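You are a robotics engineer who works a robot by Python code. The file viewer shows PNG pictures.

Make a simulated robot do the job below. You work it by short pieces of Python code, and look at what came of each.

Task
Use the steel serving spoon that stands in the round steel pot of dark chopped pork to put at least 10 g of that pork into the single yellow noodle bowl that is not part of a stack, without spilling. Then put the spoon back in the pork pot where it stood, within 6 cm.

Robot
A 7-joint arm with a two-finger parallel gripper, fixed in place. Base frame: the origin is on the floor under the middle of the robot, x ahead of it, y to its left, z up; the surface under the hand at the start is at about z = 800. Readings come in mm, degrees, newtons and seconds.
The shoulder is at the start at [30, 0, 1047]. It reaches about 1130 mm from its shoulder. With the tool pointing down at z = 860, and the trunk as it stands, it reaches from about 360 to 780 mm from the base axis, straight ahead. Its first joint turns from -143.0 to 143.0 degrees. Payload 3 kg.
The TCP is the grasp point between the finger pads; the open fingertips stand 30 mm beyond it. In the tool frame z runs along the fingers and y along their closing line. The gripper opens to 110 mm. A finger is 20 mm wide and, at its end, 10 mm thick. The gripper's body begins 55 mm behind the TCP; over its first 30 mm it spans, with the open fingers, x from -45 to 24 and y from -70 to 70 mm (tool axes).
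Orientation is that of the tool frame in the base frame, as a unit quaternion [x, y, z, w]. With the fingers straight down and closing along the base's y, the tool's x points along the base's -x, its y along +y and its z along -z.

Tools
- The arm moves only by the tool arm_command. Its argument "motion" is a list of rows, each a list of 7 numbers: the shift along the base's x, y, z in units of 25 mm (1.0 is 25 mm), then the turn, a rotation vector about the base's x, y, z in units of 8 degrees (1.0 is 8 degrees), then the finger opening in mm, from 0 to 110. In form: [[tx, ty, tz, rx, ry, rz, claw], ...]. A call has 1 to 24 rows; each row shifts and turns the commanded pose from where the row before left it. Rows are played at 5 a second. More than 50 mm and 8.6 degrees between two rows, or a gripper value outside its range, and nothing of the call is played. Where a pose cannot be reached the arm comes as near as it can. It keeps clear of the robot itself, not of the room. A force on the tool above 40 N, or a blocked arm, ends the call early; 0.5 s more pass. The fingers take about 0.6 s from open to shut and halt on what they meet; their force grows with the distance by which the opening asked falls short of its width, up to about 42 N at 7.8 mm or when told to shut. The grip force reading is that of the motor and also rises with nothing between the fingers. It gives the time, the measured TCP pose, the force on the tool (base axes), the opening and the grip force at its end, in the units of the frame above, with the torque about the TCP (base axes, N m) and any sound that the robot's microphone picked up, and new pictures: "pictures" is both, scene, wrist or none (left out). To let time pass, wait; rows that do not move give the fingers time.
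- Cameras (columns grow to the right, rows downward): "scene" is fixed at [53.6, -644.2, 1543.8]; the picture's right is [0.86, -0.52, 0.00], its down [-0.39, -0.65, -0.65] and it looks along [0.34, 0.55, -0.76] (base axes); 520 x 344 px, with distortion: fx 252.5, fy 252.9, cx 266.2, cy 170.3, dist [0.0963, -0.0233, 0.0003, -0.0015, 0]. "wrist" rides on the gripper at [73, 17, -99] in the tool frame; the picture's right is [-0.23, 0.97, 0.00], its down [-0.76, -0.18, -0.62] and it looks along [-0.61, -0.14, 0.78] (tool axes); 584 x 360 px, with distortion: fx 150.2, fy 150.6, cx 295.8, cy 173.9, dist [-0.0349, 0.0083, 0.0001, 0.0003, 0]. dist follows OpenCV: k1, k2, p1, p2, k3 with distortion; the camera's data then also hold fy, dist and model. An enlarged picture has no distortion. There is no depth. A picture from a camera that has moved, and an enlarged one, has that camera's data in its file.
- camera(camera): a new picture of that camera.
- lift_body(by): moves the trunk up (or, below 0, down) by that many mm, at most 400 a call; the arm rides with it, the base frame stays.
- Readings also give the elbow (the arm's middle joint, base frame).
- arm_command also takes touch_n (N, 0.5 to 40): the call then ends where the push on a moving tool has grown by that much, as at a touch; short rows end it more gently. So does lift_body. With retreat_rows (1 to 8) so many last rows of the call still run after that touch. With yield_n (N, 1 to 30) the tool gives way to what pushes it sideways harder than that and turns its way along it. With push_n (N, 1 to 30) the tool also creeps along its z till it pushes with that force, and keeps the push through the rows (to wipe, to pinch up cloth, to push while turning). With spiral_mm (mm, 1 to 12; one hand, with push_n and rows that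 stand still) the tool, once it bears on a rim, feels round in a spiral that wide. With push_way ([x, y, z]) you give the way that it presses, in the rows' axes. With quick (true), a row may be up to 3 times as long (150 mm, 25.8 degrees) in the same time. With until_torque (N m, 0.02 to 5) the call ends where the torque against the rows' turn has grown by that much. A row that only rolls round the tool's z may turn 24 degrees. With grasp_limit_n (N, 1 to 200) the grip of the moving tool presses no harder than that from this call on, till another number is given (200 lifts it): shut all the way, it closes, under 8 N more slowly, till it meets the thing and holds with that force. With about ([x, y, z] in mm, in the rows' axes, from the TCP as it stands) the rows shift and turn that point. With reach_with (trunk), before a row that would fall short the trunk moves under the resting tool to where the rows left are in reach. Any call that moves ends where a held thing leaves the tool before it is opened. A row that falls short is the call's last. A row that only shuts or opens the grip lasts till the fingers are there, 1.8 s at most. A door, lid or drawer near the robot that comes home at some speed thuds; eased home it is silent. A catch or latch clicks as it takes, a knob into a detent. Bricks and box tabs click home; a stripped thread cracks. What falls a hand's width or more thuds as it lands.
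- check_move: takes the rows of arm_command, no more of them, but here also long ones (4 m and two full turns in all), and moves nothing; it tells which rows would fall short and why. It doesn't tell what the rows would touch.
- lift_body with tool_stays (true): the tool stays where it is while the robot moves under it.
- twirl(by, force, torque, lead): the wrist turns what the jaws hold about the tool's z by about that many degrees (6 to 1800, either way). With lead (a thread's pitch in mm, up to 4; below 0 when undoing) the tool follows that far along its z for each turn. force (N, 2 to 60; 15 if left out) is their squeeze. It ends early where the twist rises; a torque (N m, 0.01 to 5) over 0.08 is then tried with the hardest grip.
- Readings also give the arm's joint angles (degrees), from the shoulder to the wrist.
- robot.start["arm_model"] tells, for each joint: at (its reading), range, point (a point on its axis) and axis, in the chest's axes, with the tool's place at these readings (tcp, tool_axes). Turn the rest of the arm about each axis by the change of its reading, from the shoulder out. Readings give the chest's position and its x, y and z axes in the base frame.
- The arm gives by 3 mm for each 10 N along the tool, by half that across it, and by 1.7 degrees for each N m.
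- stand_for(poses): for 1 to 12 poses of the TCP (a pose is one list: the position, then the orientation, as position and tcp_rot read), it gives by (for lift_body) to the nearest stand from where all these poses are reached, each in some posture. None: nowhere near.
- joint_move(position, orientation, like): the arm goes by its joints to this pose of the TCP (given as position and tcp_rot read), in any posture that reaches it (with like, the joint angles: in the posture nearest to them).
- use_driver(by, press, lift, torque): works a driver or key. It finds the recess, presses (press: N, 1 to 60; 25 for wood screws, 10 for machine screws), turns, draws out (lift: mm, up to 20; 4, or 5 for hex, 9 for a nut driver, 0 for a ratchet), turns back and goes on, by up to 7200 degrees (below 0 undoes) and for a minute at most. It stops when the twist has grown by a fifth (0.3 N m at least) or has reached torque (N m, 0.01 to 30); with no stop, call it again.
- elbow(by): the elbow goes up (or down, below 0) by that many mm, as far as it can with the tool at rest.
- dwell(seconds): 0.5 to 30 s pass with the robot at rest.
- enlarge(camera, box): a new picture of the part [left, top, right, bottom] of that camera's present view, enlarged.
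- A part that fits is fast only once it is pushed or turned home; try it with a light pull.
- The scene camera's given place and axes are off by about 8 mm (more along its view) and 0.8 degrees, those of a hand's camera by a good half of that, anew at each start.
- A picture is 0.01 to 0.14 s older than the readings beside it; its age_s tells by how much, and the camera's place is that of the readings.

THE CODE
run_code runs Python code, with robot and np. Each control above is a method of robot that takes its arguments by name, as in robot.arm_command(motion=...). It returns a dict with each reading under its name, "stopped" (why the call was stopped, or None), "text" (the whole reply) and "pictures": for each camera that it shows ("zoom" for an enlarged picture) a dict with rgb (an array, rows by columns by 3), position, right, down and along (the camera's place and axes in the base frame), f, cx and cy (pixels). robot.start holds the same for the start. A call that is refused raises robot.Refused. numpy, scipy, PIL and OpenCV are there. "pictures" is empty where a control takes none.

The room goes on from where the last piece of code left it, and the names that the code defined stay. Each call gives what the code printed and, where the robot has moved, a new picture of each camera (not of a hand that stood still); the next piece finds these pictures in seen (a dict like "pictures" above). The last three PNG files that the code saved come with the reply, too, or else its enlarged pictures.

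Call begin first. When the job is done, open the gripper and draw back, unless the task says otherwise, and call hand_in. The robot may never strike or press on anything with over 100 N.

Request:
begin()

```text
The code runs in /workdir/runs/start0.
clock: 0.0
position: [580.6, -18.5, 1082.5]
tcp_rot: [0.0, 1.0, 0.0, 0.0]
wrist_force: [0.0, 1.4, 0.4]
moment: [0.02, -0.02, 0.01]
finger_gap: 109.9
grip_force: 0.0
joint angles: [-5.1, 11.7, 7.3, 21.9, -14.2, 19.1, 4.4]
elbow: [399.1, -33.5, 1478.6]
trunk travel left (down, up): [-425.0, 65.0]
chest position: [0.2, 0.1, 1130.7]
chest axes: [[1.0, -0.0002, -0.0006], [0.0002, 1.0, 0.0], [0.0006, 0.0, 1.0]]
at 0 s; pictures: scene, wrist
```

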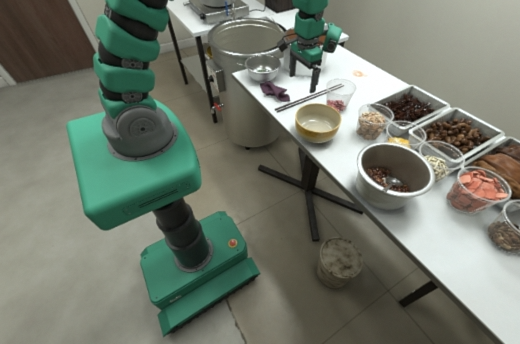

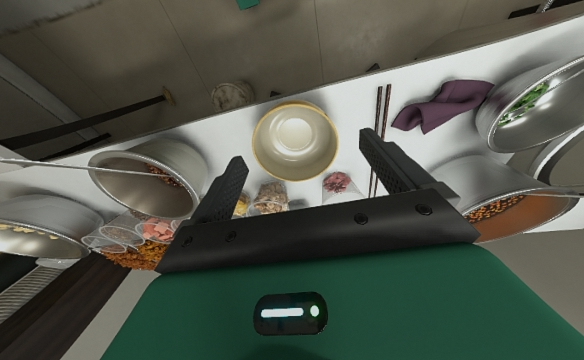

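```python
import json
print(robot.start.keys())
for k,v in robot.start.items():
    if k not in('pictures',): print(k, v)
for k,v in robot.start['pictures'].items():
    print(k,{a:b for a,b in v.items() if a!='rgb'})
r=robot.enlarge(camera='scene',box=[340,120,460,220])
r=robot.enlarge(camera='scene',box=[260,40,520,230])
r=robot.enlarge(camera='wrist',box=[0,110,230,260])
```

```text
dict_keys(['stopped', 'text', 'clock', 'position', 'tcp_rot', 'wrist_force', 'moment', 'finger_gap', 'grip_force', 'joint angles', 'elbow', 'trunk travel left (down, up)', 'chest position', 'chest axes', 'pictures', 'arm_model'])
stopped None
text clock: 0.0
position: [580.6, -18.5, 1082.5]
tcp_rot: [0.0, 1.0, 0.0, 0.0]
wrist_force: [0.0, 1.4, 0.4]
moment: [0.02, -0.02, 0.01]
finger_gap: 109.9
grip_force: 0.0
joint angles: [-5.1, 11.7, 7.3, 21.9, -14.2, 19.1, 4.4]
elbow: [399.1, -33.5, 1478.6]
trunk travel left (down, up): [-425.0, 65.0]
chest position: [0.2, 0.1, 1130.7]
chest axes: [[1.0, -0.0002, -0.0006], [0.0002, 1.0, 0.0], [0.0006, 0.0, 1.0]]
clock 0.0
position [580.6, -18.5, 1082.5]
tcp_rot [0.0, 1.0, 0.0, 0.0]
wrist_force [0.0, 1.4, 0.4]
moment [0.02, -0.02, 0.01]
finger_gap 109.9
grip_force 0.0
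joint angles [-5.1, 11.7, 7.3, 21.9, -14.2, 19.1, 4.4]
elbow [399.1, -33.5, 1478.6]
trunk travel left (down, up) [-425.0, 65.0]
chest position [0.2, 0.1, 1130.7]
chest axes [[1.0, -0.0002, -0.0006], [0.0002, 1.0, 0.0], [0.0006, 0.0, 1.0]]
arm_model {'at': [-5.08, 11.74, 7.29, 21.88, -14.16, 19.06, 4.35], 'range': [[-141.0, 141.0], [-24.0, 37.0], [-36.0, 36.0], [-17.0, 37.0], [-164.0, 164.0], [-39.0, 39.0], [-172.0, 172.0]], 'point': [[29.4, 0.0, -83.5], [72.4, 3.8, 138.0], [155.5, 2.1, 255.2], [398.6, -32.0, 347.6], [458.9, -27.5, 308.6], [579.7, -18.3, 149.9], [579.8, -18.3, 89.9]], 'axis': [[0.0006, 0.0, -1.0], [-0.2654, 2.9882, -0.0002], [1.628, 0.1446, -1.1526], [0.2352, 3.9075, 0.8222], [0.8384, 0.0634, -0.5413], [-0.2265, 2.9914, -0.0002], [0.0008, 0.0, -1.0]], 'slides': [False, False, False, False, False, False, False], 'tcp': [579.9, -18.3, -45.1], 'tool_axes': [[-1.0, 0.0004, -0.0008], [0.0004, 1.0, 0.0], [0.0008, 0.0, -1.0]]}
scene {'position': array([  53.6, -644.2, 1543.8]), 'right': array([ 0.8555, -0.5178,  0.    ]), 'down': array([-0.3941, -0.6512, -0.6485]), 'along': array([ 0.3358,  0.5548, -0.7612]), 'f': 252.5, 'cx': 266.2, 'cy': 170.3, 'fy': 252.9, 'dist': array([ 0.0963, -0.0233,  0.0003, -0.0015,  0.    ]), 'model': 'radial', 'age_s': 0.071}
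wrist {'position': array([ 507.2,   -1.3, 1180.9]), 'right': array([2.269e-01, 9.739e-01, 6.000e-04]), 'down': array([ 0.7624, -0.1779,  0.6223]), 'along': array([ 0.6061, -0.1407, -0.7828]), 'f': 150.2, 'cx': 295.8, 'cy': 173.9, 'fy': 150.6, 'dist': array([-0.0349,  0.0083,  0.0001,  0.0003,  0.    ]), 'model': 'radial', 'age_s': 0.064}
at 0 s; pictures: 002_zoom.png, 003_zoom.png, 004_zoom.png
```

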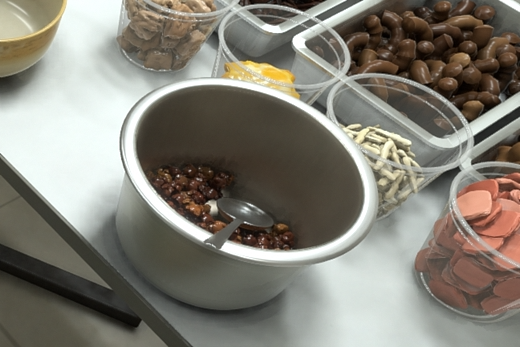

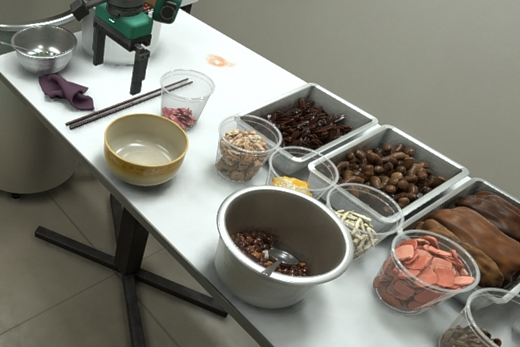

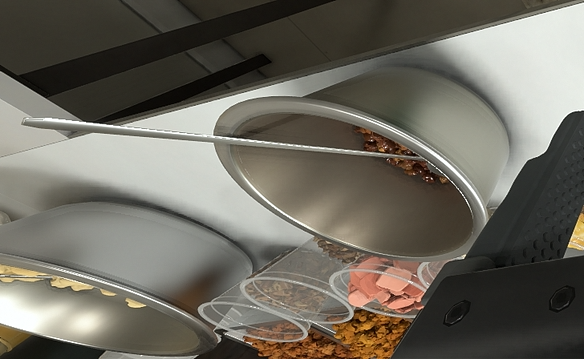

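```python
import cv2
from PIL import Image
from scipy.spatial.transform import Rotation as Rot
def ray(p,u,v):
    fy=p.get('fy',p['f'])
    if 'dist' in p and p['dist'] is not None:
        K=np.array([[p['f'],0,p['cx']],[0,fy,p['cy']],[0,0,1.]])
        x,y=cv2.undistortPointsIter(np.array([[[u,v]]],float),K,np.array(p['dist'],float),None,None,(3,100,1e-9))[0,0]
    else:
        x=(u-p['cx'])/p['f']; y=(v-p['cy'])/fy
    d=x*np.array(p['right'])+y*np.array(p['down'])+np.array(p['along'])
    return np.array(p['position'],float), d/np.linalg.norm(d)
def proj(p,X):
    X=np.atleast_2d(np.array(X,float))-p['position']
    x=X@p['right'];y=X@p['down'];z=X@p['along']
    x=x/z;y=y/z
    if 'dist' in p and p['dist'] is not None:
        k1,k2,p1,p2,k3=p['dist']; r2=x*x+y*y
        s=1+k1*r2+k2*r2*r2+k3*r2**3
        x,y=x*s+2*p1*x*y+p2*(r2+2*x*x), y*s+p1*(r2+2*y*y)+2*p2*x*y
    return np.c_[p['f']*x+p['cx'],p.get('fy',p['f'])*y+p['cy']]
def onz(p,u,v,z):
    o,d=ray(p,u,v); return o+d*(z-o[2])/d[2]
def tri(*rs):
    A=np.zeros((3,3));b=np.zeros(3)
    for o,d in rs:
        M=np.eye(3)-np.outer(d,d);A+=M;b+=M@o
    X=np.linalg.solve(A,b)
    return X,[round(float(np.linalg.norm(np.cross(X-o,d))),1) for o,d in rs]
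def zoom(cam,box):
    return robot.enlarge(camera=cam,box=box)['pictures']['zoom']
np.set_printoptions(precision=1,suppress=True)
zs1=zoom('scene',[350,135,440,215])
zw1=zoom('wrist',[0,120,210,240])
zw2=zoom('wrist',[230,85,370,195])
for z in (zs1,zw1,zw2): print({a:b for a,b in z.items() if a!='rgb'},z['rgb'].shape)
```

```text
{'position': array([  53.6, -644.2, 1543.8]), 'right': array([ 0.9, -0.5,  0. ]), 'down': array([-0.4, -0.7, -0.6]), 'along': array([ 0.3,  0.6, -0.8]), 'f': 1108.9, 'cx': -290.8, 'cy': 153.0, 'age_s': 0.071} (347, 520, 3)
{'position': array([ 507.2,   -1.3, 1180.9]), 'right': array([0.2, 1. , 0. ]), 'down': array([ 0.8, -0.2,  0.6]), 'along': array([ 0.6, -0.1, -0.8]), 'f': 413.9, 'cx': 823.0, 'cy': 162.3, 'age_s': 0.064} (359, 584, 3)
{'position': array([ 507.2,   -1.3, 1180.9]), 'right': array([0.2, 1. , 0. ]), 'down': array([ 0.8, -0.2,  0.6]), 'along': array([ 0.6, -0.1, -0.8]), 'f': 484.0, 'cx': 278.2, 'cy': 290.9, 'age_s': 0.064} (359, 584, 3)
at 0 s; pictures: 005_zoom.png, 006_zoom.png, 007_zoom.png
```

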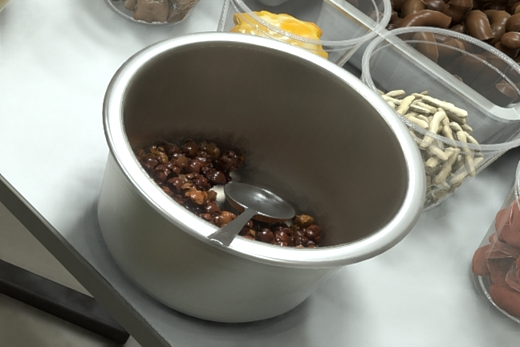

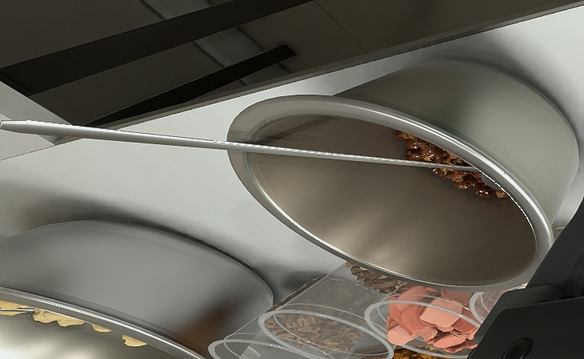

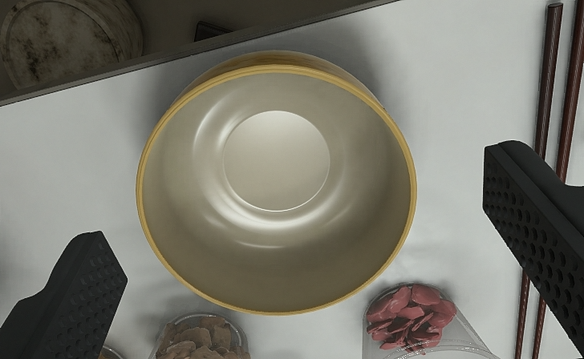

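```python
from scipy.optimize import least_squares
print('tip',tri(ray(zs1,215,242),ray(zw1,-2,124)))
def fitcircle(obs,x0):
    def res(x):
        out=[]
        for p,pts in obs:
            for u,v in pts:
                P=onz(p,u,v,x[2]); out.append(np.hypot(P[0]-x[0],P[1]-x[1])-x[3])
        return out
    s=least_squares(res,x0); return s.x, np.round(s.fun,1)
print('pot',fitcircle([(zs1,[(103,110),(130,60),(215,32),(330,58),(400,120),(426,190),(400,240),(320,265),(220,250),(140,195)]),(zw1,[(227,137),(260,100),(300,95),(400,115),(500,175),(552,245),(520,287),(400,280),(300,230),(245,178)])],[500,-300,920,110]))
zs2=zoom('scene',[285,95,355,150])
```

```text
tip (array([ 525.4, -463.5,  992.2]), [0.6, 0.6])
pot (array([ 672.1, -397.2,  935.6,  112. ]), array([-0.5, -1.5,  0.9,  4.6, -0.9, -0.4, -0.2, -0.9,  3. ,  1.2,  1.5,
        2. ,  1.2, -0.1, -5.2, -0.2,  1.1,  0.2, -3.9, -2. ]))
at 0 s; pictures: 008_zoom.png
```

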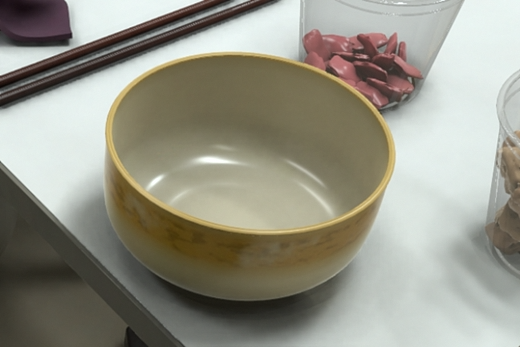

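```python
print('bowl',fitcircle([(zs2,[(106,125),(140,76),(230,52),(320,68),(380,115),(396,155),(370,203),(280,234),(200,226),(130,183)]),(zw2,[(136,190),(160,125),(215,76),(280,64),(360,90),(405,145),(418,195),(390,265),(280,316),(200,293),(150,240)])],[600,-50,870,80]))
def Rq(q): return Rot.from_quat(q).as_matrix()
st={'r':robot.start}
def pose():
    r=st['r']; return np.array(r['position'],float),Rq(r['tcp_rot'])
def rows_to(p1,R1,grip,p0=None,R0=None,step=40,astep=7,n=None):
    if p0 is None: p0,R0=pose()
    dp=np.array(p1,float)-p0
    rv=np.degrees(Rot.from_matrix(R1@R0.T).as_rotvec())
    if n is None: n=int(max(1,np.ceil(np.linalg.norm(dp)/step),np.ceil(np.linalg.norm(rv)/astep)))
    return [list(dp/n/25)+list(rv/n/8)+[grip] for _ in range(n)]
def show(r):
    print({k:r[k] for k in ('stopped','clock','position','tcp_rot','wrist_force','moment','finger_gap','grip_force','joint angles') if k in r})
    for l in r['text'].split('\n'):
        if 'sound' in l or 'short' in l or 'heard' in l: print(l)
R0=pose()[1]
rows=rows_to([600,-380,1130],R0,110)
print(robot.check_move(motion=rows)['text'])
```

```text
bowl (array([664.9, -38.2, 896.8,  92.4]), array([-2.3, -0.9,  2. ,  4.5,  1.7,  2.5,  1. ,  0.4,  1.3, -2.3,  0.7,
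       -0.1,  2.4,  2. ,  0.7, -1.2, -0.2, -2.3, -3.5, -4.3, -2.1]))
every row is in reach
at 0 s; pictures: scene, wrist
```

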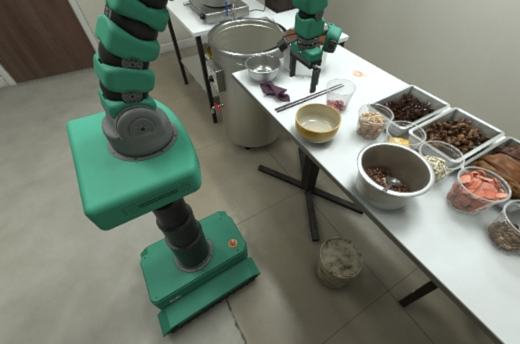

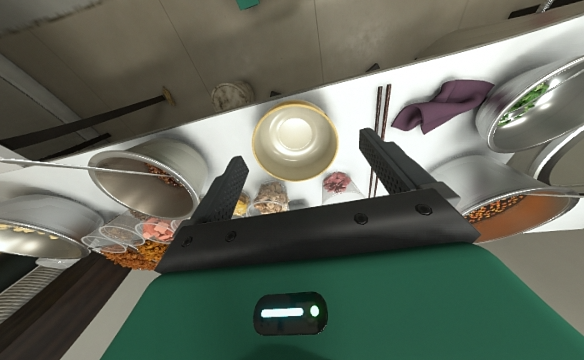

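```python
def go(p,R,grip,pics='both',**kw):
    k2={a:kw.pop(a) for a in ('step','astep','n') if a in kw}
    rows=rows_to(p,R,grip,**k2)
    for i in range(0,len(rows),24):
        last=i+24>=len(rows)
        a=dict(motion=rows[i:i+24],**kw)
        if last and pics: a['pictures']=pics
        r=robot.arm_command(**a); st['r']=r
        if r['stopped']: break
    show(r); return r
r=go([660,-200,1110],R0,110)
pA=r['pictures']['wrist']
zA=zoom('wrist',[60,40,380,240])
r=go([660,-400,1110],R0,110)
pB=r['pictures']['wrist']
zB=zoom('wrist',[150,10,410,200])
```

```text
{'stopped': None, 'clock': 2.5, 'position': [660.2, -197.5, 1115.9], 'tcp_rot': [0.0, 1.0, 0.0, -0.001], 'wrist_force': [-1.0, 0.3, 0.3], 'moment': [-0.03, -0.02, 0.0], 'finger_gap': 109.9, 'grip_force': 0.0, 'joint angles': [-0.5, 17.2, 12.8, 11.0, -15.8, 27.3, -17.7]}
{'stopped': None, 'clock': 4.1, 'position': [658.2, -402.9, 1105.3], 'tcp_rot': [0.0, 1.0, 0.0, -0.001], 'wrist_force': [-0.4, 0.3, -0.5], 'moment': [-0.02, 0.01, 0.02], 'finger_gap': 109.9, 'grip_force': 0.1, 'joint angles': [21.7, 27.2, 7.2, -3.6, -2.3, 37.5, -36.9]}
at 4 s; pictures: scene, wrist, 012_zoom.png, 014_zoom.png
```

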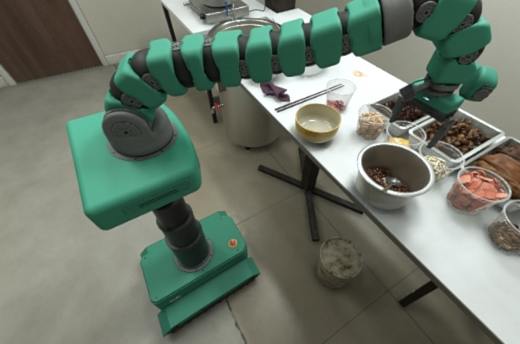

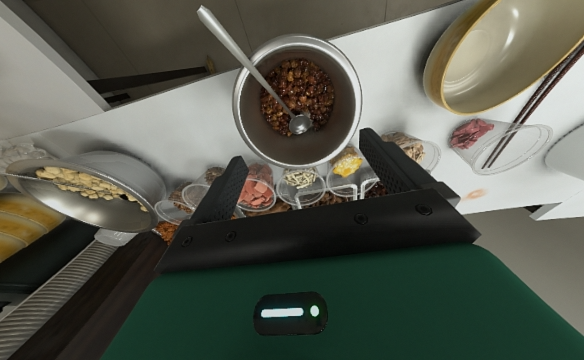

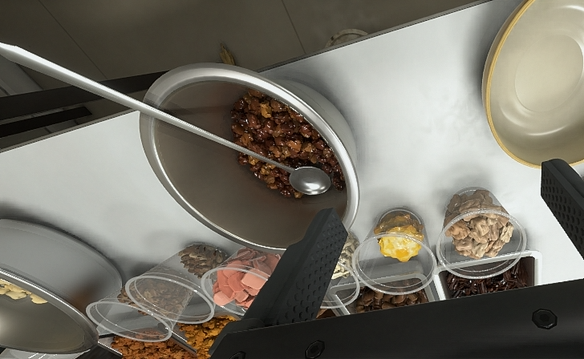

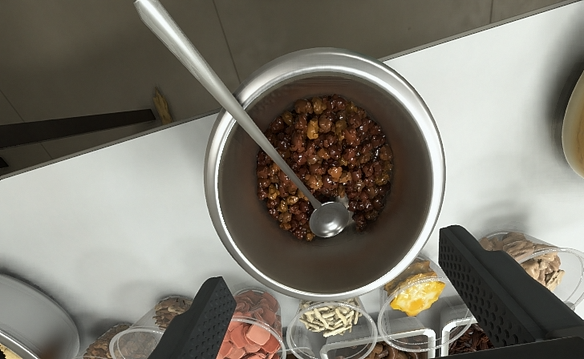

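```python
r=robot.dwell(seconds=1.0); st['r']=r; show(r)
pB=robot.camera(camera='wrist')['pictures']['wrist']
zB1=zoom('wrist',[250,60,350,150])
zB2=zoom('wrist',[180,0,290,100])
zB=zoom('wrist',[180,0,400,180])
```

```text
{'stopped': None, 'clock': 5.1, 'position': [658.5, -402.5, 1106.1], 'tcp_rot': [0.0, 1.0, 0.0, -0.001], 'wrist_force': [-0.4, -0.2, -0.1], 'moment': [0.0, -0.02, 0.01], 'finger_gap': 109.9, 'grip_force': 0.1, 'joint angles': [21.6, 27.1, 7.2, -3.5, -2.3, 37.4, -36.8]}
at 5 s; pictures: scene, wrist, 018_zoom.png, 019_zoom.png, 020_zoom.png
```

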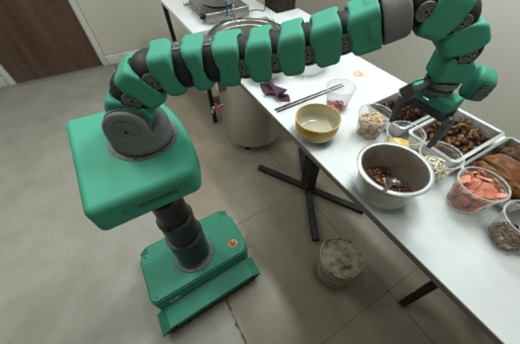

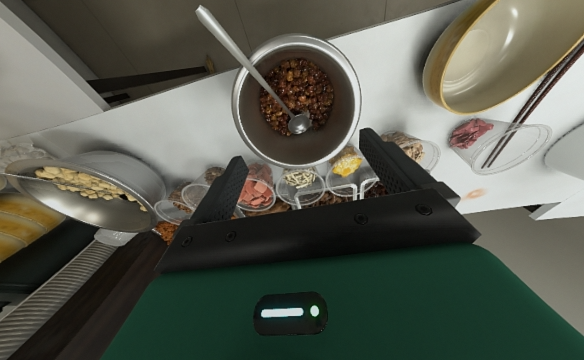

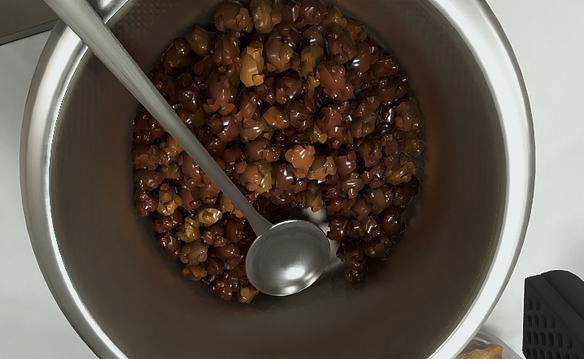

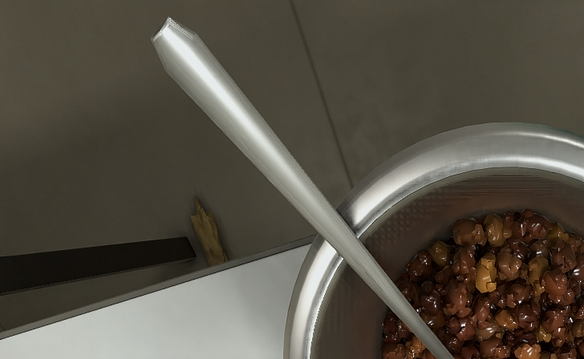

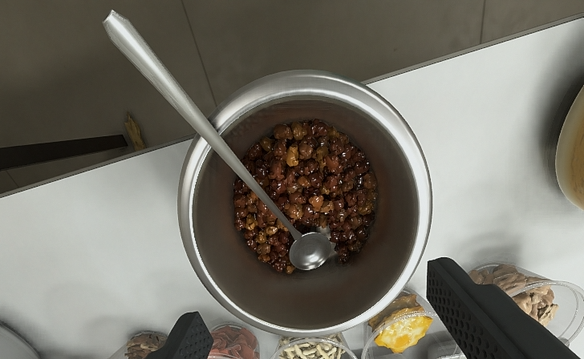

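```python
cmd={'p':np.array([659.8,-402.5,1104.1]),'R':R0.copy()}
def play(rows,pics=None,**kw):
    for i in range(0,len(rows),24):
        last=i+24>=len(rows)
        chunk=rows[i:i+24]
        a=dict(motion=[[float(x) for x in q] for q in chunk],**kw)
        if last and pics: a['pictures']=pics
        r=robot.arm_command(**a); st['r']=r
        if r['stopped']:
            cmd['p'],cmd['R']=pose(); break
        for q in chunk:
            cmd['p']=cmd['p']+25*np.array(q[:3]); cmd['R']=Rot.from_rotvec(np.radians(8*np.array(q[3:6]))).as_matrix()@cmd['R']
    show(r); return r
def go(p,R,grip,pics=None,hold=2,**kw):
    k2={a:kw.pop(a) for a in ('step','astep','n') if a in kw}
    rows=rows_to(p,R,grip,p0=cmd['p'],R0=cmd['R'],**k2)+[[0,0,0,0,0,0,grip]]*hold
    return play(rows,pics,**kw)
def zat(cam,X,half,p=None):
    if p is None: p=robot.camera(camera=cam)['pictures'][cam]
    u,v=proj(p,X)[0]; H,W=p['rgb'].shape[:2]
    hw=half; hh=half*H/W
    u=min(max(u,hw),W-hw); v=min(max(v,hh),H-hh)
    return zoom(cam,[int(u-hw),int(v-hh),int(u+hw),int(v+hh)])
r=go([660,-280,1070],R0,110,hold=4)
zC=zat('wrist',[610,-430,920],150)
zC1=zat('wrist',[715,-385,840],50)
r=go([660,-500,1070],R0,110,hold=4)
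zD1=zat('wrist',[715,-385,840],50)
```

```text
{'stopped': None, 'clock': 6.9, 'position': [660.7, -280.0, 1071.7], 'tcp_rot': [0.0, 1.0, 0.0, -0.001], 'wrist_force': [0.7, -0.5, 0.3], 'moment': [0.01, 0.03, 0.03], 'finger_gap': 109.9, 'grip_force': 0.1, 'joint angles': [10.6, 20.0, 9.5, 9.5, -9.6, 26.9, -25.6]}
{'stopped': None, 'clock': 8.9, 'position': [658.6, -429.0, 1071.6], 'tcp_rot': [0.0, 1.0, 0.0, -0.001], 'wrist_force': [0.5, -0.2, 0.3], 'moment': [0.0, 0.0, 0.03], 'finger_gap': 109.9, 'grip_force': 0.1, 'joint angles': [33.0, 29.6, 0.8, -5.9, -0.1, 38.2, -34.8]}
out of reach, approached as far as the arm can: row 5 (row 5: joint 6 at its end (1 is at the shoulder); short by 34.0 mm and 0.0 degrees)
at 9 s; pictures: scene, wrist, 024_zoom.png, 026_zoom.png, 029_zoom.png
```

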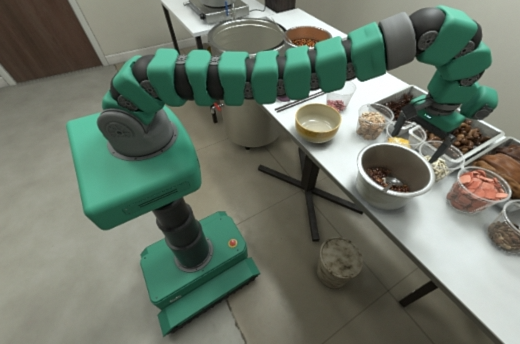

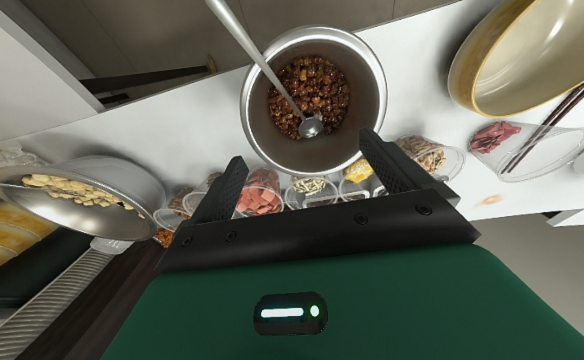

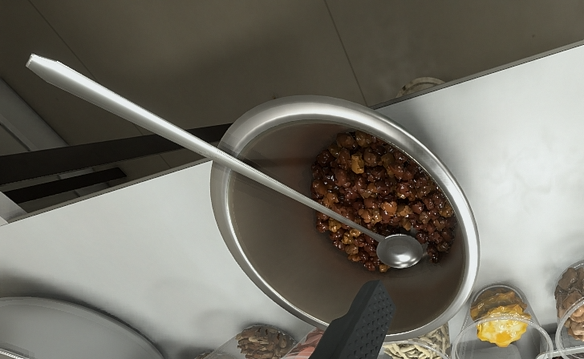

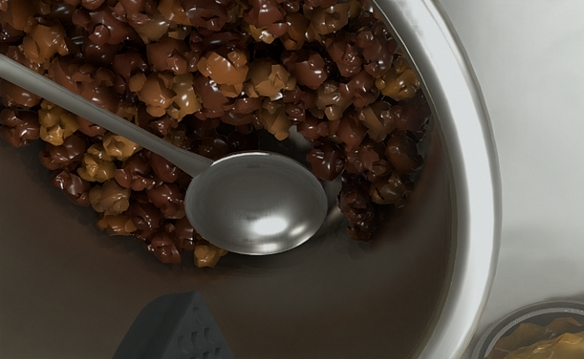

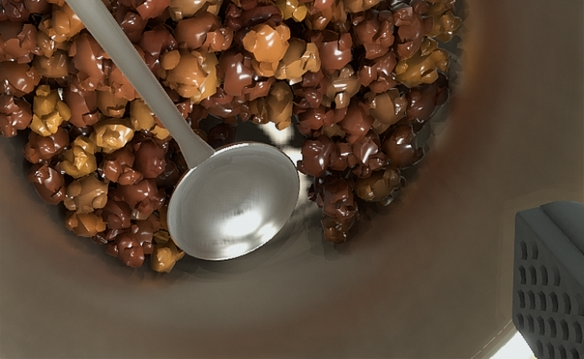

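```python
cmd['p'],cmd['R']=pose()
print('tip',tri(ray(zB2,160,29),ray(zC,30,59),ray(zw1,-2,124)))
print('tipL',tri(ray(zB2,152,40),ray(zC,27,64)),'tipR',tri(ray(zB2,169,18),ray(zC,33,54)))
print('neck',tri(ray(zB1,264,231),ray(zC1,203,168),ray(zD1,203,158)))
print('neck+scene',tri(ray(zB1,264,231),ray(zC1,203,168),ray(zD1,203,158),ray(zs1,251,211)))
for n,z in (('zB1',zB1),('zC1',zC1),('zD1',zD1),('zs1',zs1)):
    pass
def crop(z,box,s=4):
    im=Image.fromarray(z['rgb']).crop(box); return im.resize((im.width*s,im.height*s),Image.BICUBIC)
ims=[crop(zB1,(230,200,350,310),4),crop(zC1,(170,130,350,280),3),crop(zD1,(150,125,320,275),3),crop(zs1,(200,165,310,255),4)]
W=Image.new('RGB',(1080,900))
for i,im in enumerate(ims): W.paste(im,((i%2)*540,(i//2)*450))
W.save('m.png')
```

```text
tip (array([ 525.7, -472.2,  989.3]), [0.8, 0.3, 0.5])
tipL (array([ 526.6, -475.9,  989.2]), [0.4, 0.4]) tipR (array([ 524.4, -468.4,  989.7]), [0.7, 0.7])
neck (array([ 696.9, -417.8,  842.9]), [1.5, 1.4, 1.5])
neck+scene (array([ 693.4, -414.8,  851.9]), [3.6, 2.4, 1.6, 4.1])
at 9 s; pictures: m.png
```

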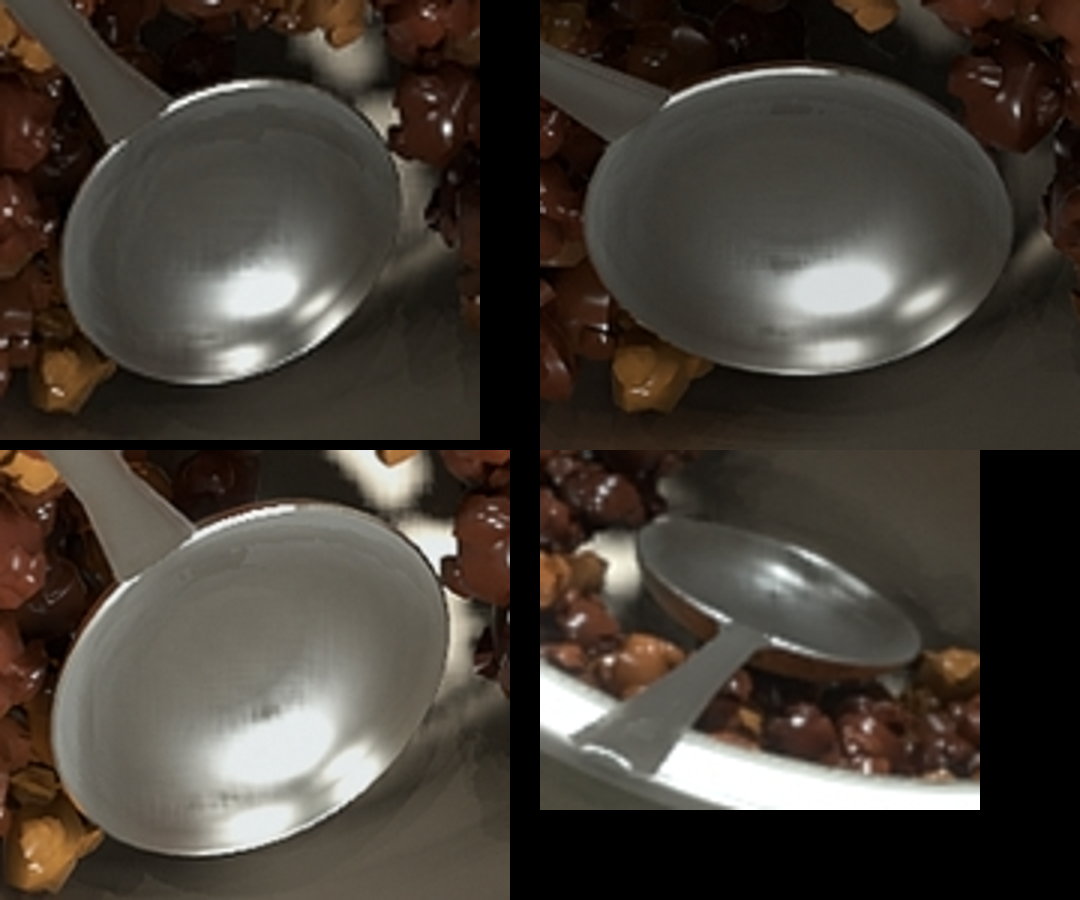

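```python
def m2(pts,off,s,at): return [((u-at[0]+.5)/s-.5+off[0],(v-at[1]+.5)/s-.5+off[1]) for u,v in pts]
obs=[(zB1,m2([(62,262),(75,200),(115,145),(165,108),(250,79),(330,92),(385,145),(400,205),(375,280),(310,345),(200,385),(120,365),(75,315)],(230,200),4,(0,0))),
(zC1,m2([(585,215),(610,145),(668,98),(800,65),(920,95),(990,155),(1013,230),(975,310),(900,358),(810,375),(700,352),(620,295)],(170,130),3,(540,0))),
(zD1,m2([(52,730),(70,650),(130,578),(195,530),(290,503),(380,515),(435,565),(449,630),(420,720),(340,805),(200,856),(110,835),(65,785)],(150,125),3,(0,450)))]
obsS=(zs1,m2([(638,540),(670,518),(760,532),(850,570),(905,615),(920,645),(880,667),(800,655),(720,622),(660,580)],(200,165),4,(540,450)))
def frame(yaw,pitch,roll): return Rot.from_euler('ZYX',[yaw,pitch,roll],degrees=True).as_matrix()
def resE(x,circ):
    c=x[:3];F=frame(17.6,x[3],x[4]);a=x[5];b=x[5] if circ else x[6];out=[]
    for k,(p,pts) in enumerate(obs+[obsS]):
        for u,v in pts:
            o,d=ray(p,u,v)
            if k==3: o=o+x[7]*p['right']+x[8]*p['down']
            P=o+d*((c-o)@F[:,2])/(d@F[:,2]); q=F.T@(P-c)
            out.append((np.hypot(q[0]/a,q[1]/b)-1)*a*(0.5 if k==3 else 1))
    return out
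for circ in (True,False):
    s=least_squares(resE,[715,-412,840,10,0,22,22,0,0],args=(circ,)); print(s.x,np.round(np.std(s.fun),2))
# pork pieces
for a,b in [((222,70),(268,46)),((207,255),(166,258)),((57,125),(47,110)),((321,158),(316,157)),((360,222),(338,226)),((401,80),(422,68))]:
    print(tri(ray(zC1,*a),ray(zD1,*b)))
print('pot',fitcircle([(zB,[(178,200),(192,140),(240,88),(310,70),(370,88),(415,140),(432,205),(415,275),(300,336),(215,298),(187,250)]),(zC,[(210,185),(225,132),(260,102),(305,95),(380,116),(440,165),(478,240),(470,295),(420,335),(290,310),(232,255)])],[670,-400,920,110]))
```

```text
[   722.9   -409.1    828.8     22.4     -5.2     28.7 -60054.8      5.
      8.8] 1.09
[ 723.  -409.   828.7   24.1   -5.6   29.8   28.5    5.     8.8] 1.06
(array([ 660.2, -387.9,  857. ]), [0.8, 0.8])
(array([ 739.9, -440.3,  829.5]), [1.2, 1.2])
(array([ 670. , -471. ,  832.9]), [1.7, 1.7])
(array([ 709.1, -373.5,  832.2]), [0.1, 0.1])
(array([ 740.1, -367.7,  831.8]), [0.3, 0.3])
(array([ 686. , -331.8,  831.9]), [0.4, 0.4])
pot (array([ 671.4, -404.7,  933.8,  112.6]), array([ 0.8,  1.7,  1.2,  0.5,  0.5, -1.2, -0.5,  1.8, -2.4,  0.1, -0.5,
       -0.3, -0.3,  0.3, -0.6, -1.7, -2.3,  0.8,  2.3,  0.8, -1.8,  1. ]))
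at 9 s; pictures: none, as the robot has not moved
```

```python
TIP=np.array([525.7,-472.2,989.3]); NECK=np.array([696.9,-417.8,842.9]); HEAD0=np.array([722.9,-409.1,828.8])
POT=np.array([671.4,-404.7]); 
def Rt(yaw,pitch,roll=0):
    # tool z forward/down, tool y up, tool x left; roll>0: left side goes up
    B=np.array([[0,0,1],[1,0,0],[0,1,0.]])
    return Rot.from_euler('ZYX',[yaw,pitch,roll],degrees=True).as_matrix()@B
def q(R): return [float(x) for x in Rot.from_matrix(R).as_quat()]
Rg=Rt(17.6,39)
print(Rg*100)
Pg=TIP+22*Rg[:,2]
hT=Rg.T@(HEAD0-Pg); print('head in tool',hT)
def tcp_for(head,R): return np.array(head,float)-R@hT
poses={'pre':(TIP-80*Rg[:,2],Rg),'grasp':(Pg,Rg)}
for nm,h,R in [('steep',[640,-415,840],Rt(17.6,72)),('lift',[680,-400,970],Rt(17.6,16)),('bowl',[665,-38,940],Rt(17.6,16)),('dump',[665,-38,880],Rt(17.6,30,100)),('bowl40',[665,-38,940],Rt(40,16)),('dump40',[665,-38,880],Rt(40,30,100))]:
    poses[nm]=(tcp_for(h,R),R)
for nm,(p,R) in poses.items():
    print(nm,p,robot.stand_for(poses=[[float(x) for x in p]+q(R)])['text'])
print(robot.stand_for(poses=[[float(x) for x in p]+q(R) for p,R in poses.values()])['text'])
print(robot.check_move(motion=rows_to(*poses['pre'],40,n=1))['text'])
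```

```text
[[-30.2  60.   74.1]
 [ 95.3  19.   23.5]
 [  0.   77.7 -62.9]]
head in tool [  0.5   5.6 239.9]
pre [ 466.4 -491.  1039.6] by: 0.0
grasp [ 542.  -467.   975.5] by: 0.0
steep [ 564.4 -439.5 1066.5] by: 0.0
lift [ 458.9 -470.7 1030.8] by: 0.0
bowl [ 443.9 -108.7 1000.8] by: -400.0
dump [ 465.5  -95.4 1000.4] by: -300.0
bowl40 [ 487.5 -187.6 1000.8] by: 0.0
dump40 [ 502.4 -167.1 1000.4] by: 0.0
by: None
every row is in reach
at 9 s; pictures: scene, wrist
```

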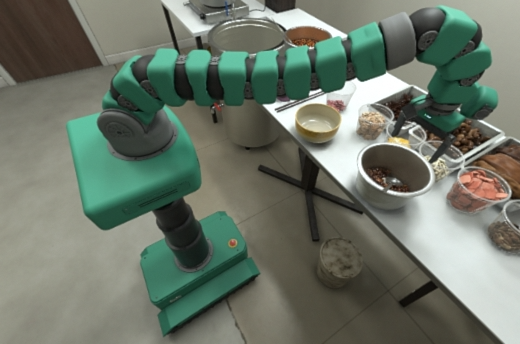

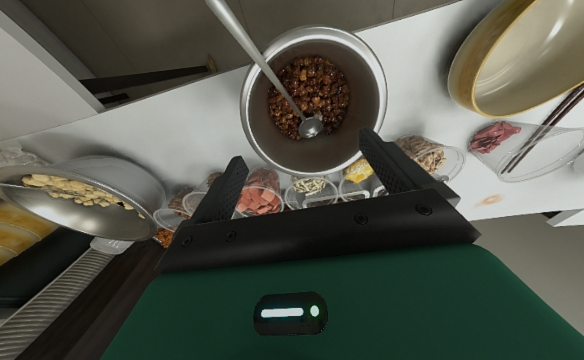

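```python
def chk(seq,grip=40):
    p,R=cmd['p'],cmd['R'];rows=[]
    for p1,R1 in seq:
        rows+=rows_to(p1,R1,grip,p0=p,R0=R,n=1);p,R=np.array(p1,float),R1
    t=robot.check_move(motion=[[float(x) for x in r] for r in rows])['text'];print(t)
up=[([640,-420,1120],R0),([480,-480,1110],Rg),poses['pre']]
for yw in (40,55,70):
    b=(tcp_for([665,-38,960],Rt(yw,16)),Rt(yw,16)); d=(tcp_for([665,-38,880],Rt(yw,30,100)),Rt(yw,30,100))
    print(yw); chk(up+[poses['grasp'],poses['steep'],poses['grasp'],poses['lift'],b,d,b,poses['lift'],poses['grasp']])
```

```text
40
every row is in reach
55
every row is in reach
70
every row is in reach
at 9 s; pictures: scene, wrist
```

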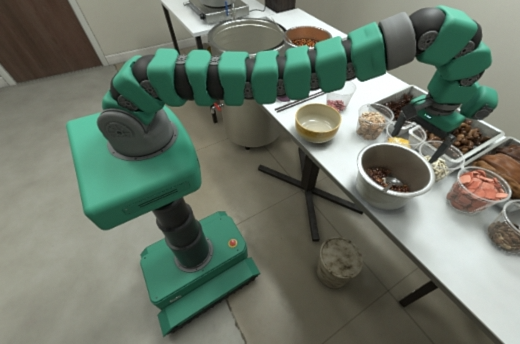

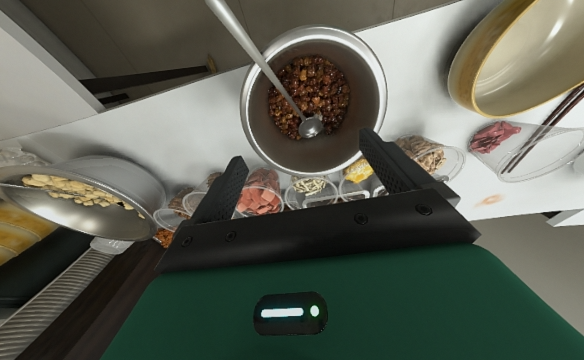

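```python
r=go([630,-420,1130],R0,60,hold=0)
r=go([480,-480,1130],Rg,60,hold=2)
r=go(*poses['pre'],60,hold=4,step=25)
print(cmd['p'],q(cmd['R']))
pE=robot.camera(camera='wrist')['pictures']['wrist']
zE=zat('wrist',(TIP+NECK)/2-30*Rg[:,2],70,pE)
```

```text
{'stopped': None, 'clock': 10.1, 'position': [628.0, -418.6, 1130.3], 'tcp_rot': [0.0, 1.0, -0.003, 0.003], 'wrist_force': [-0.4, 0.2, 0.7], 'moment': [0.0, -0.01, 0.01], 'finger_gap': 60.1, 'grip_force': 0.1, 'joint angles': [31.0, 23.3, 2.6, 2.0, -1.9, 33.9, -36.3]}
{'stopped': None, 'clock': 13.4, 'position': [482.0, -479.6, 1130.5], 'tcp_rot': [0.534, 0.728, 0.346, 0.255], 'wrist_force': [0.3, -0.1, 0.4], 'moment': [0.03, -0.02, 0.01], 'finger_gap': 60.1, 'grip_force': 0.1, 'joint angles': [32.1, 14.0, 28.4, 15.6, 13.8, 21.2, -10.5]}
{'stopped': None, 'clock': 15.0, 'position': [466.4, -492.2, 1038.3], 'tcp_rot': [0.534, 0.728, 0.346, 0.256], 'wrist_force': [0.4, -0.4, -0.6], 'moment': [-0.02, -0.03, -0.01], 'finger_gap': 60.1, 'grip_force': 0.1, 'joint angles': [32.9, 17.2, 29.7, 15.5, 20.1, 20.6, -21.7]}
[ 466.4 -491.  1039.6] [0.5330719844473695, 0.7283505027953656, 0.3474053690617926, 0.25426229374824943]
at 15 s; pictures: scene, wrist, 050_zoom.png
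```

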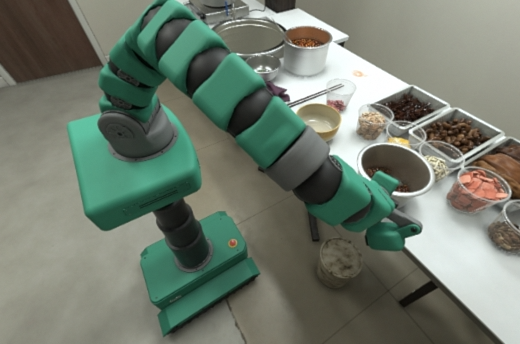

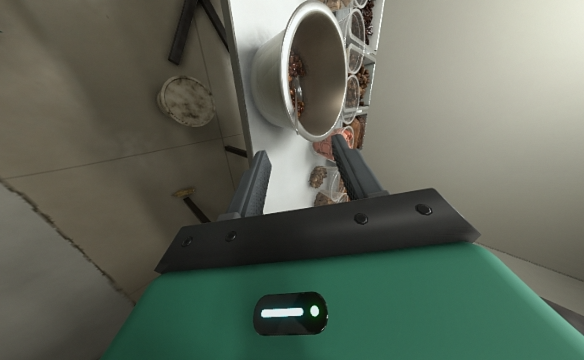

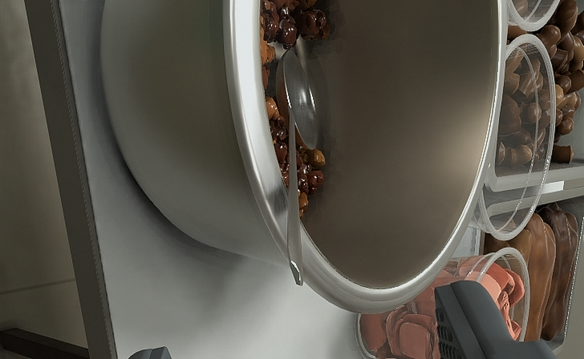

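```python
z=zoom('scene',[230,5,350,90])
im=Image.fromarray(robot.start['pictures']['wrist']['rgb']).crop((420,50,584,260)).resize((656,840),Image.BICUBIC); im.save('o.png')
Image.fromarray(z['rgb']).resize((1040,694),Image.BICUBIC).save('o2.png')
```

```text
at 15 s; pictures: o.png, o2.png
```

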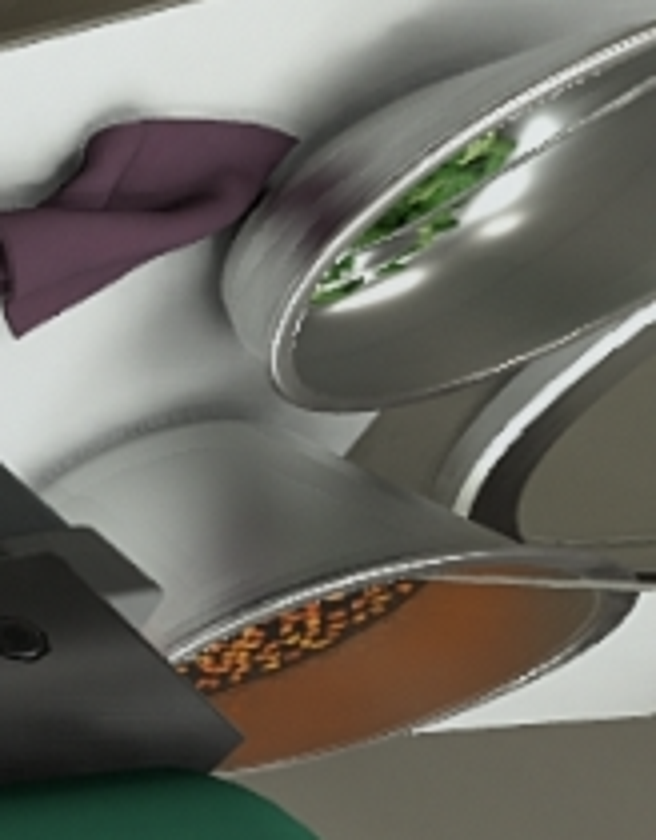

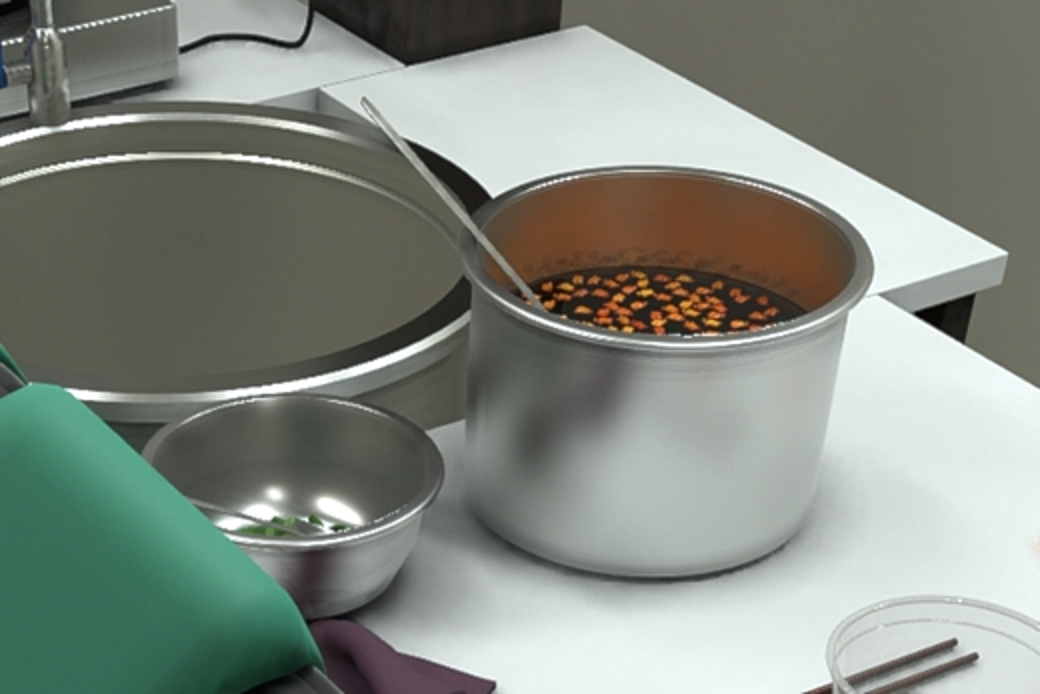

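```python
print('pred',proj(zE,[TIP,NECK]))
print(tri(ray(zE,299,279),ray(zB2,160,29),ray(zC,30,59)))
r=go(TIP-42*Rg[:,2],Rg,40,hold=4,step=15)
pF=robot.camera(camera='wrist')['pictures']['wrist']
zF=zoom('wrist',[230,95,370,185])
P,R=pose()
print('pred',proj(zF,[TIP,NECK]))
print('finger tip corners',proj(zF,[P+R@np.array([x,y,30]) for x in(10,-10) for y in (-20,20)]))
```

```text
pred [[294.4 268.6]
 [292.7 111.5]]
(array([ 525.6, -473.4,  989.6]), [2.1, 1.4, 1.1])
{'stopped': None, 'clock': 16.5, 'position': [494.4, -481.7, 1015.1], 'tcp_rot': [0.534, 0.729, 0.345, 0.255], 'wrist_force': [-0.3, 0.0, -0.1], 'moment': [0.01, -0.02, -0.02], 'finger_gap': 40.4, 'grip_force': 0.2, 'joint angles': [29.3, 18.4, 30.0, 15.1, 23.8, 20.1, -23.2]}
pred [[276.8 208.8]
 [274.5  10.4]]
finger tip corners [[184.5 212.7]
 [347.7 177.7]
 [208.9 278.5]
 [359.8 248.7]]
at 17 s; pictures: scene, wrist, 055_zoom.png
```

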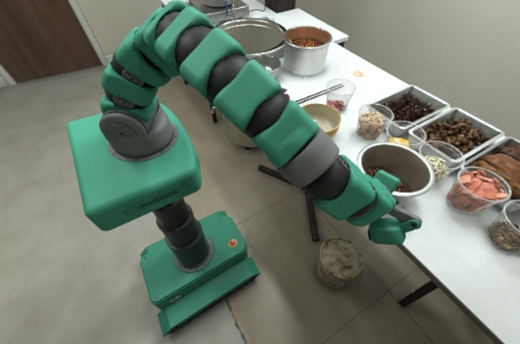

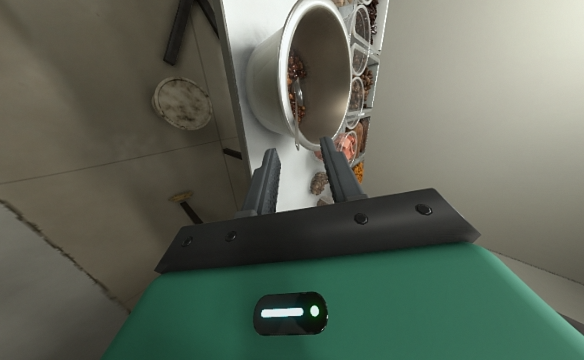

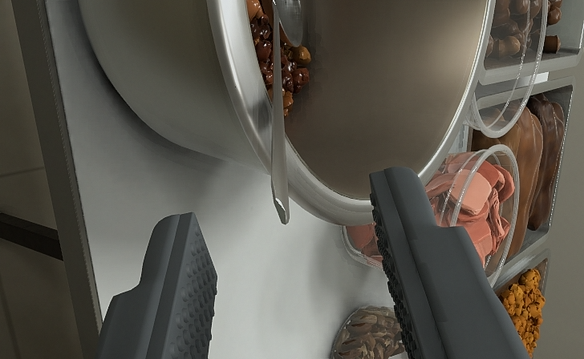

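```python
ims=[crop(zF,(150,150,450,300),3),crop(zE,(250,40,340,300),3)]
W=Image.new('RGB',(1180,780)); W.paste(ims[0],(0,0)); W.paste(ims[1],(905,0)); W.save('m.png')
Cn=np.array([[-0.2269,0.9739,0],[-0.7624,-0.1779,-0.6223],[-0.6061,-0.1407,0.7828]])
def corr(p,x):
    # x: shift (right,down,along) mm, rotvec deg in camera axes
    F=np.array([p['right'],p['down'],p['along']]).T
    F2=F@Rot.from_rotvec(np.radians(x[3:6])).as_matrix()
    p2=dict(p); p2['position']=p['position']+F@x[:3]; p2['right'],p2['down'],p2['along']=F2.T
    return p2
PF,RF=pose()
pts={'tipL':[(zB2,152,40),(zC,27,64),(zE,301,285),(zF,286,223)],
'tipR':[(zB2,169,18),(zC,33,54),(zE,296,272),(zF,281,208)],
'neck':[(zB1,264,231),(zC1,203,168),(zD1,203,158)],
'p1':[(zC1,207,255),(zD1,166,258),(zB1,247,294),(zE,315,158)],
'p2':[(zC1,222,70),(zD1,268,46),(zB1,300,157)],
'p3':[(zC1,321,158),(zD1,316,157),(zB1,339,230)]}
rim=[(zB,[(178,200),(192,140),(240,88),(310,70),(370,88),(415,140),(432,205),(415,275),(300,336),(215,298),(187,250)]),(zC,[(210,185),(225,132),(260,102),(305,95),(380,116),(440,165),(478,240),(470,295),(420,335),(290,310),(232,255)])]
def resC(x):
    out=[]
    for k,ob in pts.items():
        rs=[ray(corr(p,x),u,v) for p,u,v in ob]; X,_=tri(*rs)
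        for o,d in rs: out+=list(np.cross(X-o,d)*(1 if k[0]=='t' else .5))
    zc=corr(zF,x)
    for (u,v),(a,b) in [((193,212),(10,-x[6])),((217,277),(-10,-x[6])),((370,174),(10,x[6]))]:
        o,d=ray(zc,u,v); out+=list(np.cross(PF+RF@np.array([a,b,30])-o,d))
    out+=list(x[:3]/3)+list(x[3:6]/0.35)+[(x[6]-21)/1]
    return out
s=least_squares(resC,np.r_[np.zeros(6),21]); XC=s.x; print(np.round(s.x,2).tolist(),np.std(s.fun))
for k,ob in pts.items(): print(k,tri(*[ray(corr(p,XC),u,v) for p,u,v in ob]))
print(fitcircle([(corr(p,XC),a) for p,a in rim],[670,-400,920,110]))
```

```text
[-3.65, 0.44, 0.9, 0.03, 0.06, 0.36, 21.28] 0.39713905839789854
tipL (array([ 526. , -477.9,  987.8]), [0.7, 0.5, 0.4, 0.9])
tipR (array([ 523.6, -472.4,  987.4]), [1.1, 0.6, 1.2, 0.5])
neck (array([ 697. , -420.4,  842. ]), [1.4, 0.9, 1.3])
p1 (array([ 741.7, -444.7,  822.3]), [2.0, 1.1, 0.8, 1.4])
p2 (array([ 660. , -391.1,  855. ]), [1.0, 0.7, 1.4])
p3 (array([ 709.9, -376.6,  830.8]), [0.8, 0.5, 0.8])
(array([ 671.3, -407.4,  932.8,  112.6]), array([ 0.8,  1.6,  1. ,  0.3,  0.3, -1.2, -0.3,  2.3, -1.9,  0.3, -0.5,
       -0.2, -0.1,  0.6, -0.4, -1.7, -2.5,  0.5,  2. ,  0.5, -2.3,  0.7]))
at 17 s; pictures: m.png
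```

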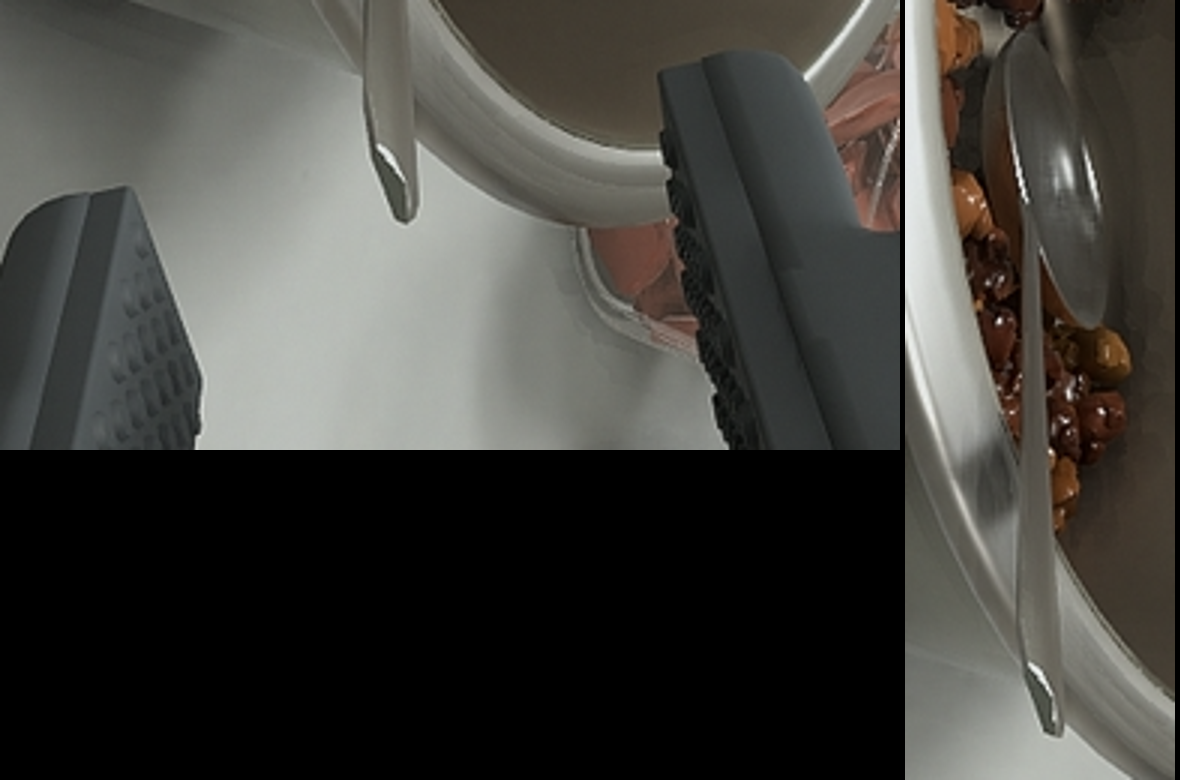

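```python
TIP=np.array([524.8,-475.1,987.6]); NECK=np.array([697.0,-420.4,842.0]); HEAD0=np.array([723,-411.7,828.0]); POT=np.array([671.3,-407.4])
d=NECK-TIP; YAW=np.degrees(np.arctan2(d[1],d[0])); PIT=np.degrees(np.arctan2(-d[2],np.hypot(d[0],d[1]))); print(YAW,PIT)
Rg=Rt(YAW,PIT,-5)
r=go(TIP-40*Rg[:,2],Rg,26,hold=2)
Pg=TIP+24*Rg[:,2]
r=go(Pg,Rg,26,hold=3,step=8,touch_n=4)
zG=zoom('wrist',[220,90,380,210])
print(Pg)
```

```text
17.62265279609462 38.863558552486616
{'stopped': None, 'clock': 17.2, 'position': [494.3, -482.8, 1012.6], 'tcp_rot': [0.503, 0.749, 0.337, 0.271], 'wrist_force': [0.9, 0.1, -0.6], 'moment': [-0.02, 0.05, 0.01], 'finger_gap': 26.1, 'grip_force': 0.1, 'joint angles': [30.1, 18.9, 29.5, 15.1, 25.9, 20.2, -29.3]}
{'stopped': None, 'clock': 20.6, 'position': [543.0, -468.2, 970.6], 'tcp_rot': [0.504, 0.748, 0.337, 0.27], 'wrist_force': [-0.2, 0.5, -0.2], 'moment': [0.02, 0.03, 0.01], 'finger_gap': 26.1, 'grip_force': 0.1, 'joint angles': [23.9, 21.5, 29.3, 13.8, 34.4, 20.0, -31.3]}
[ 542.6 -469.4  972.5]
at 21 s; pictures: scene, wrist, 059_zoom.png
```

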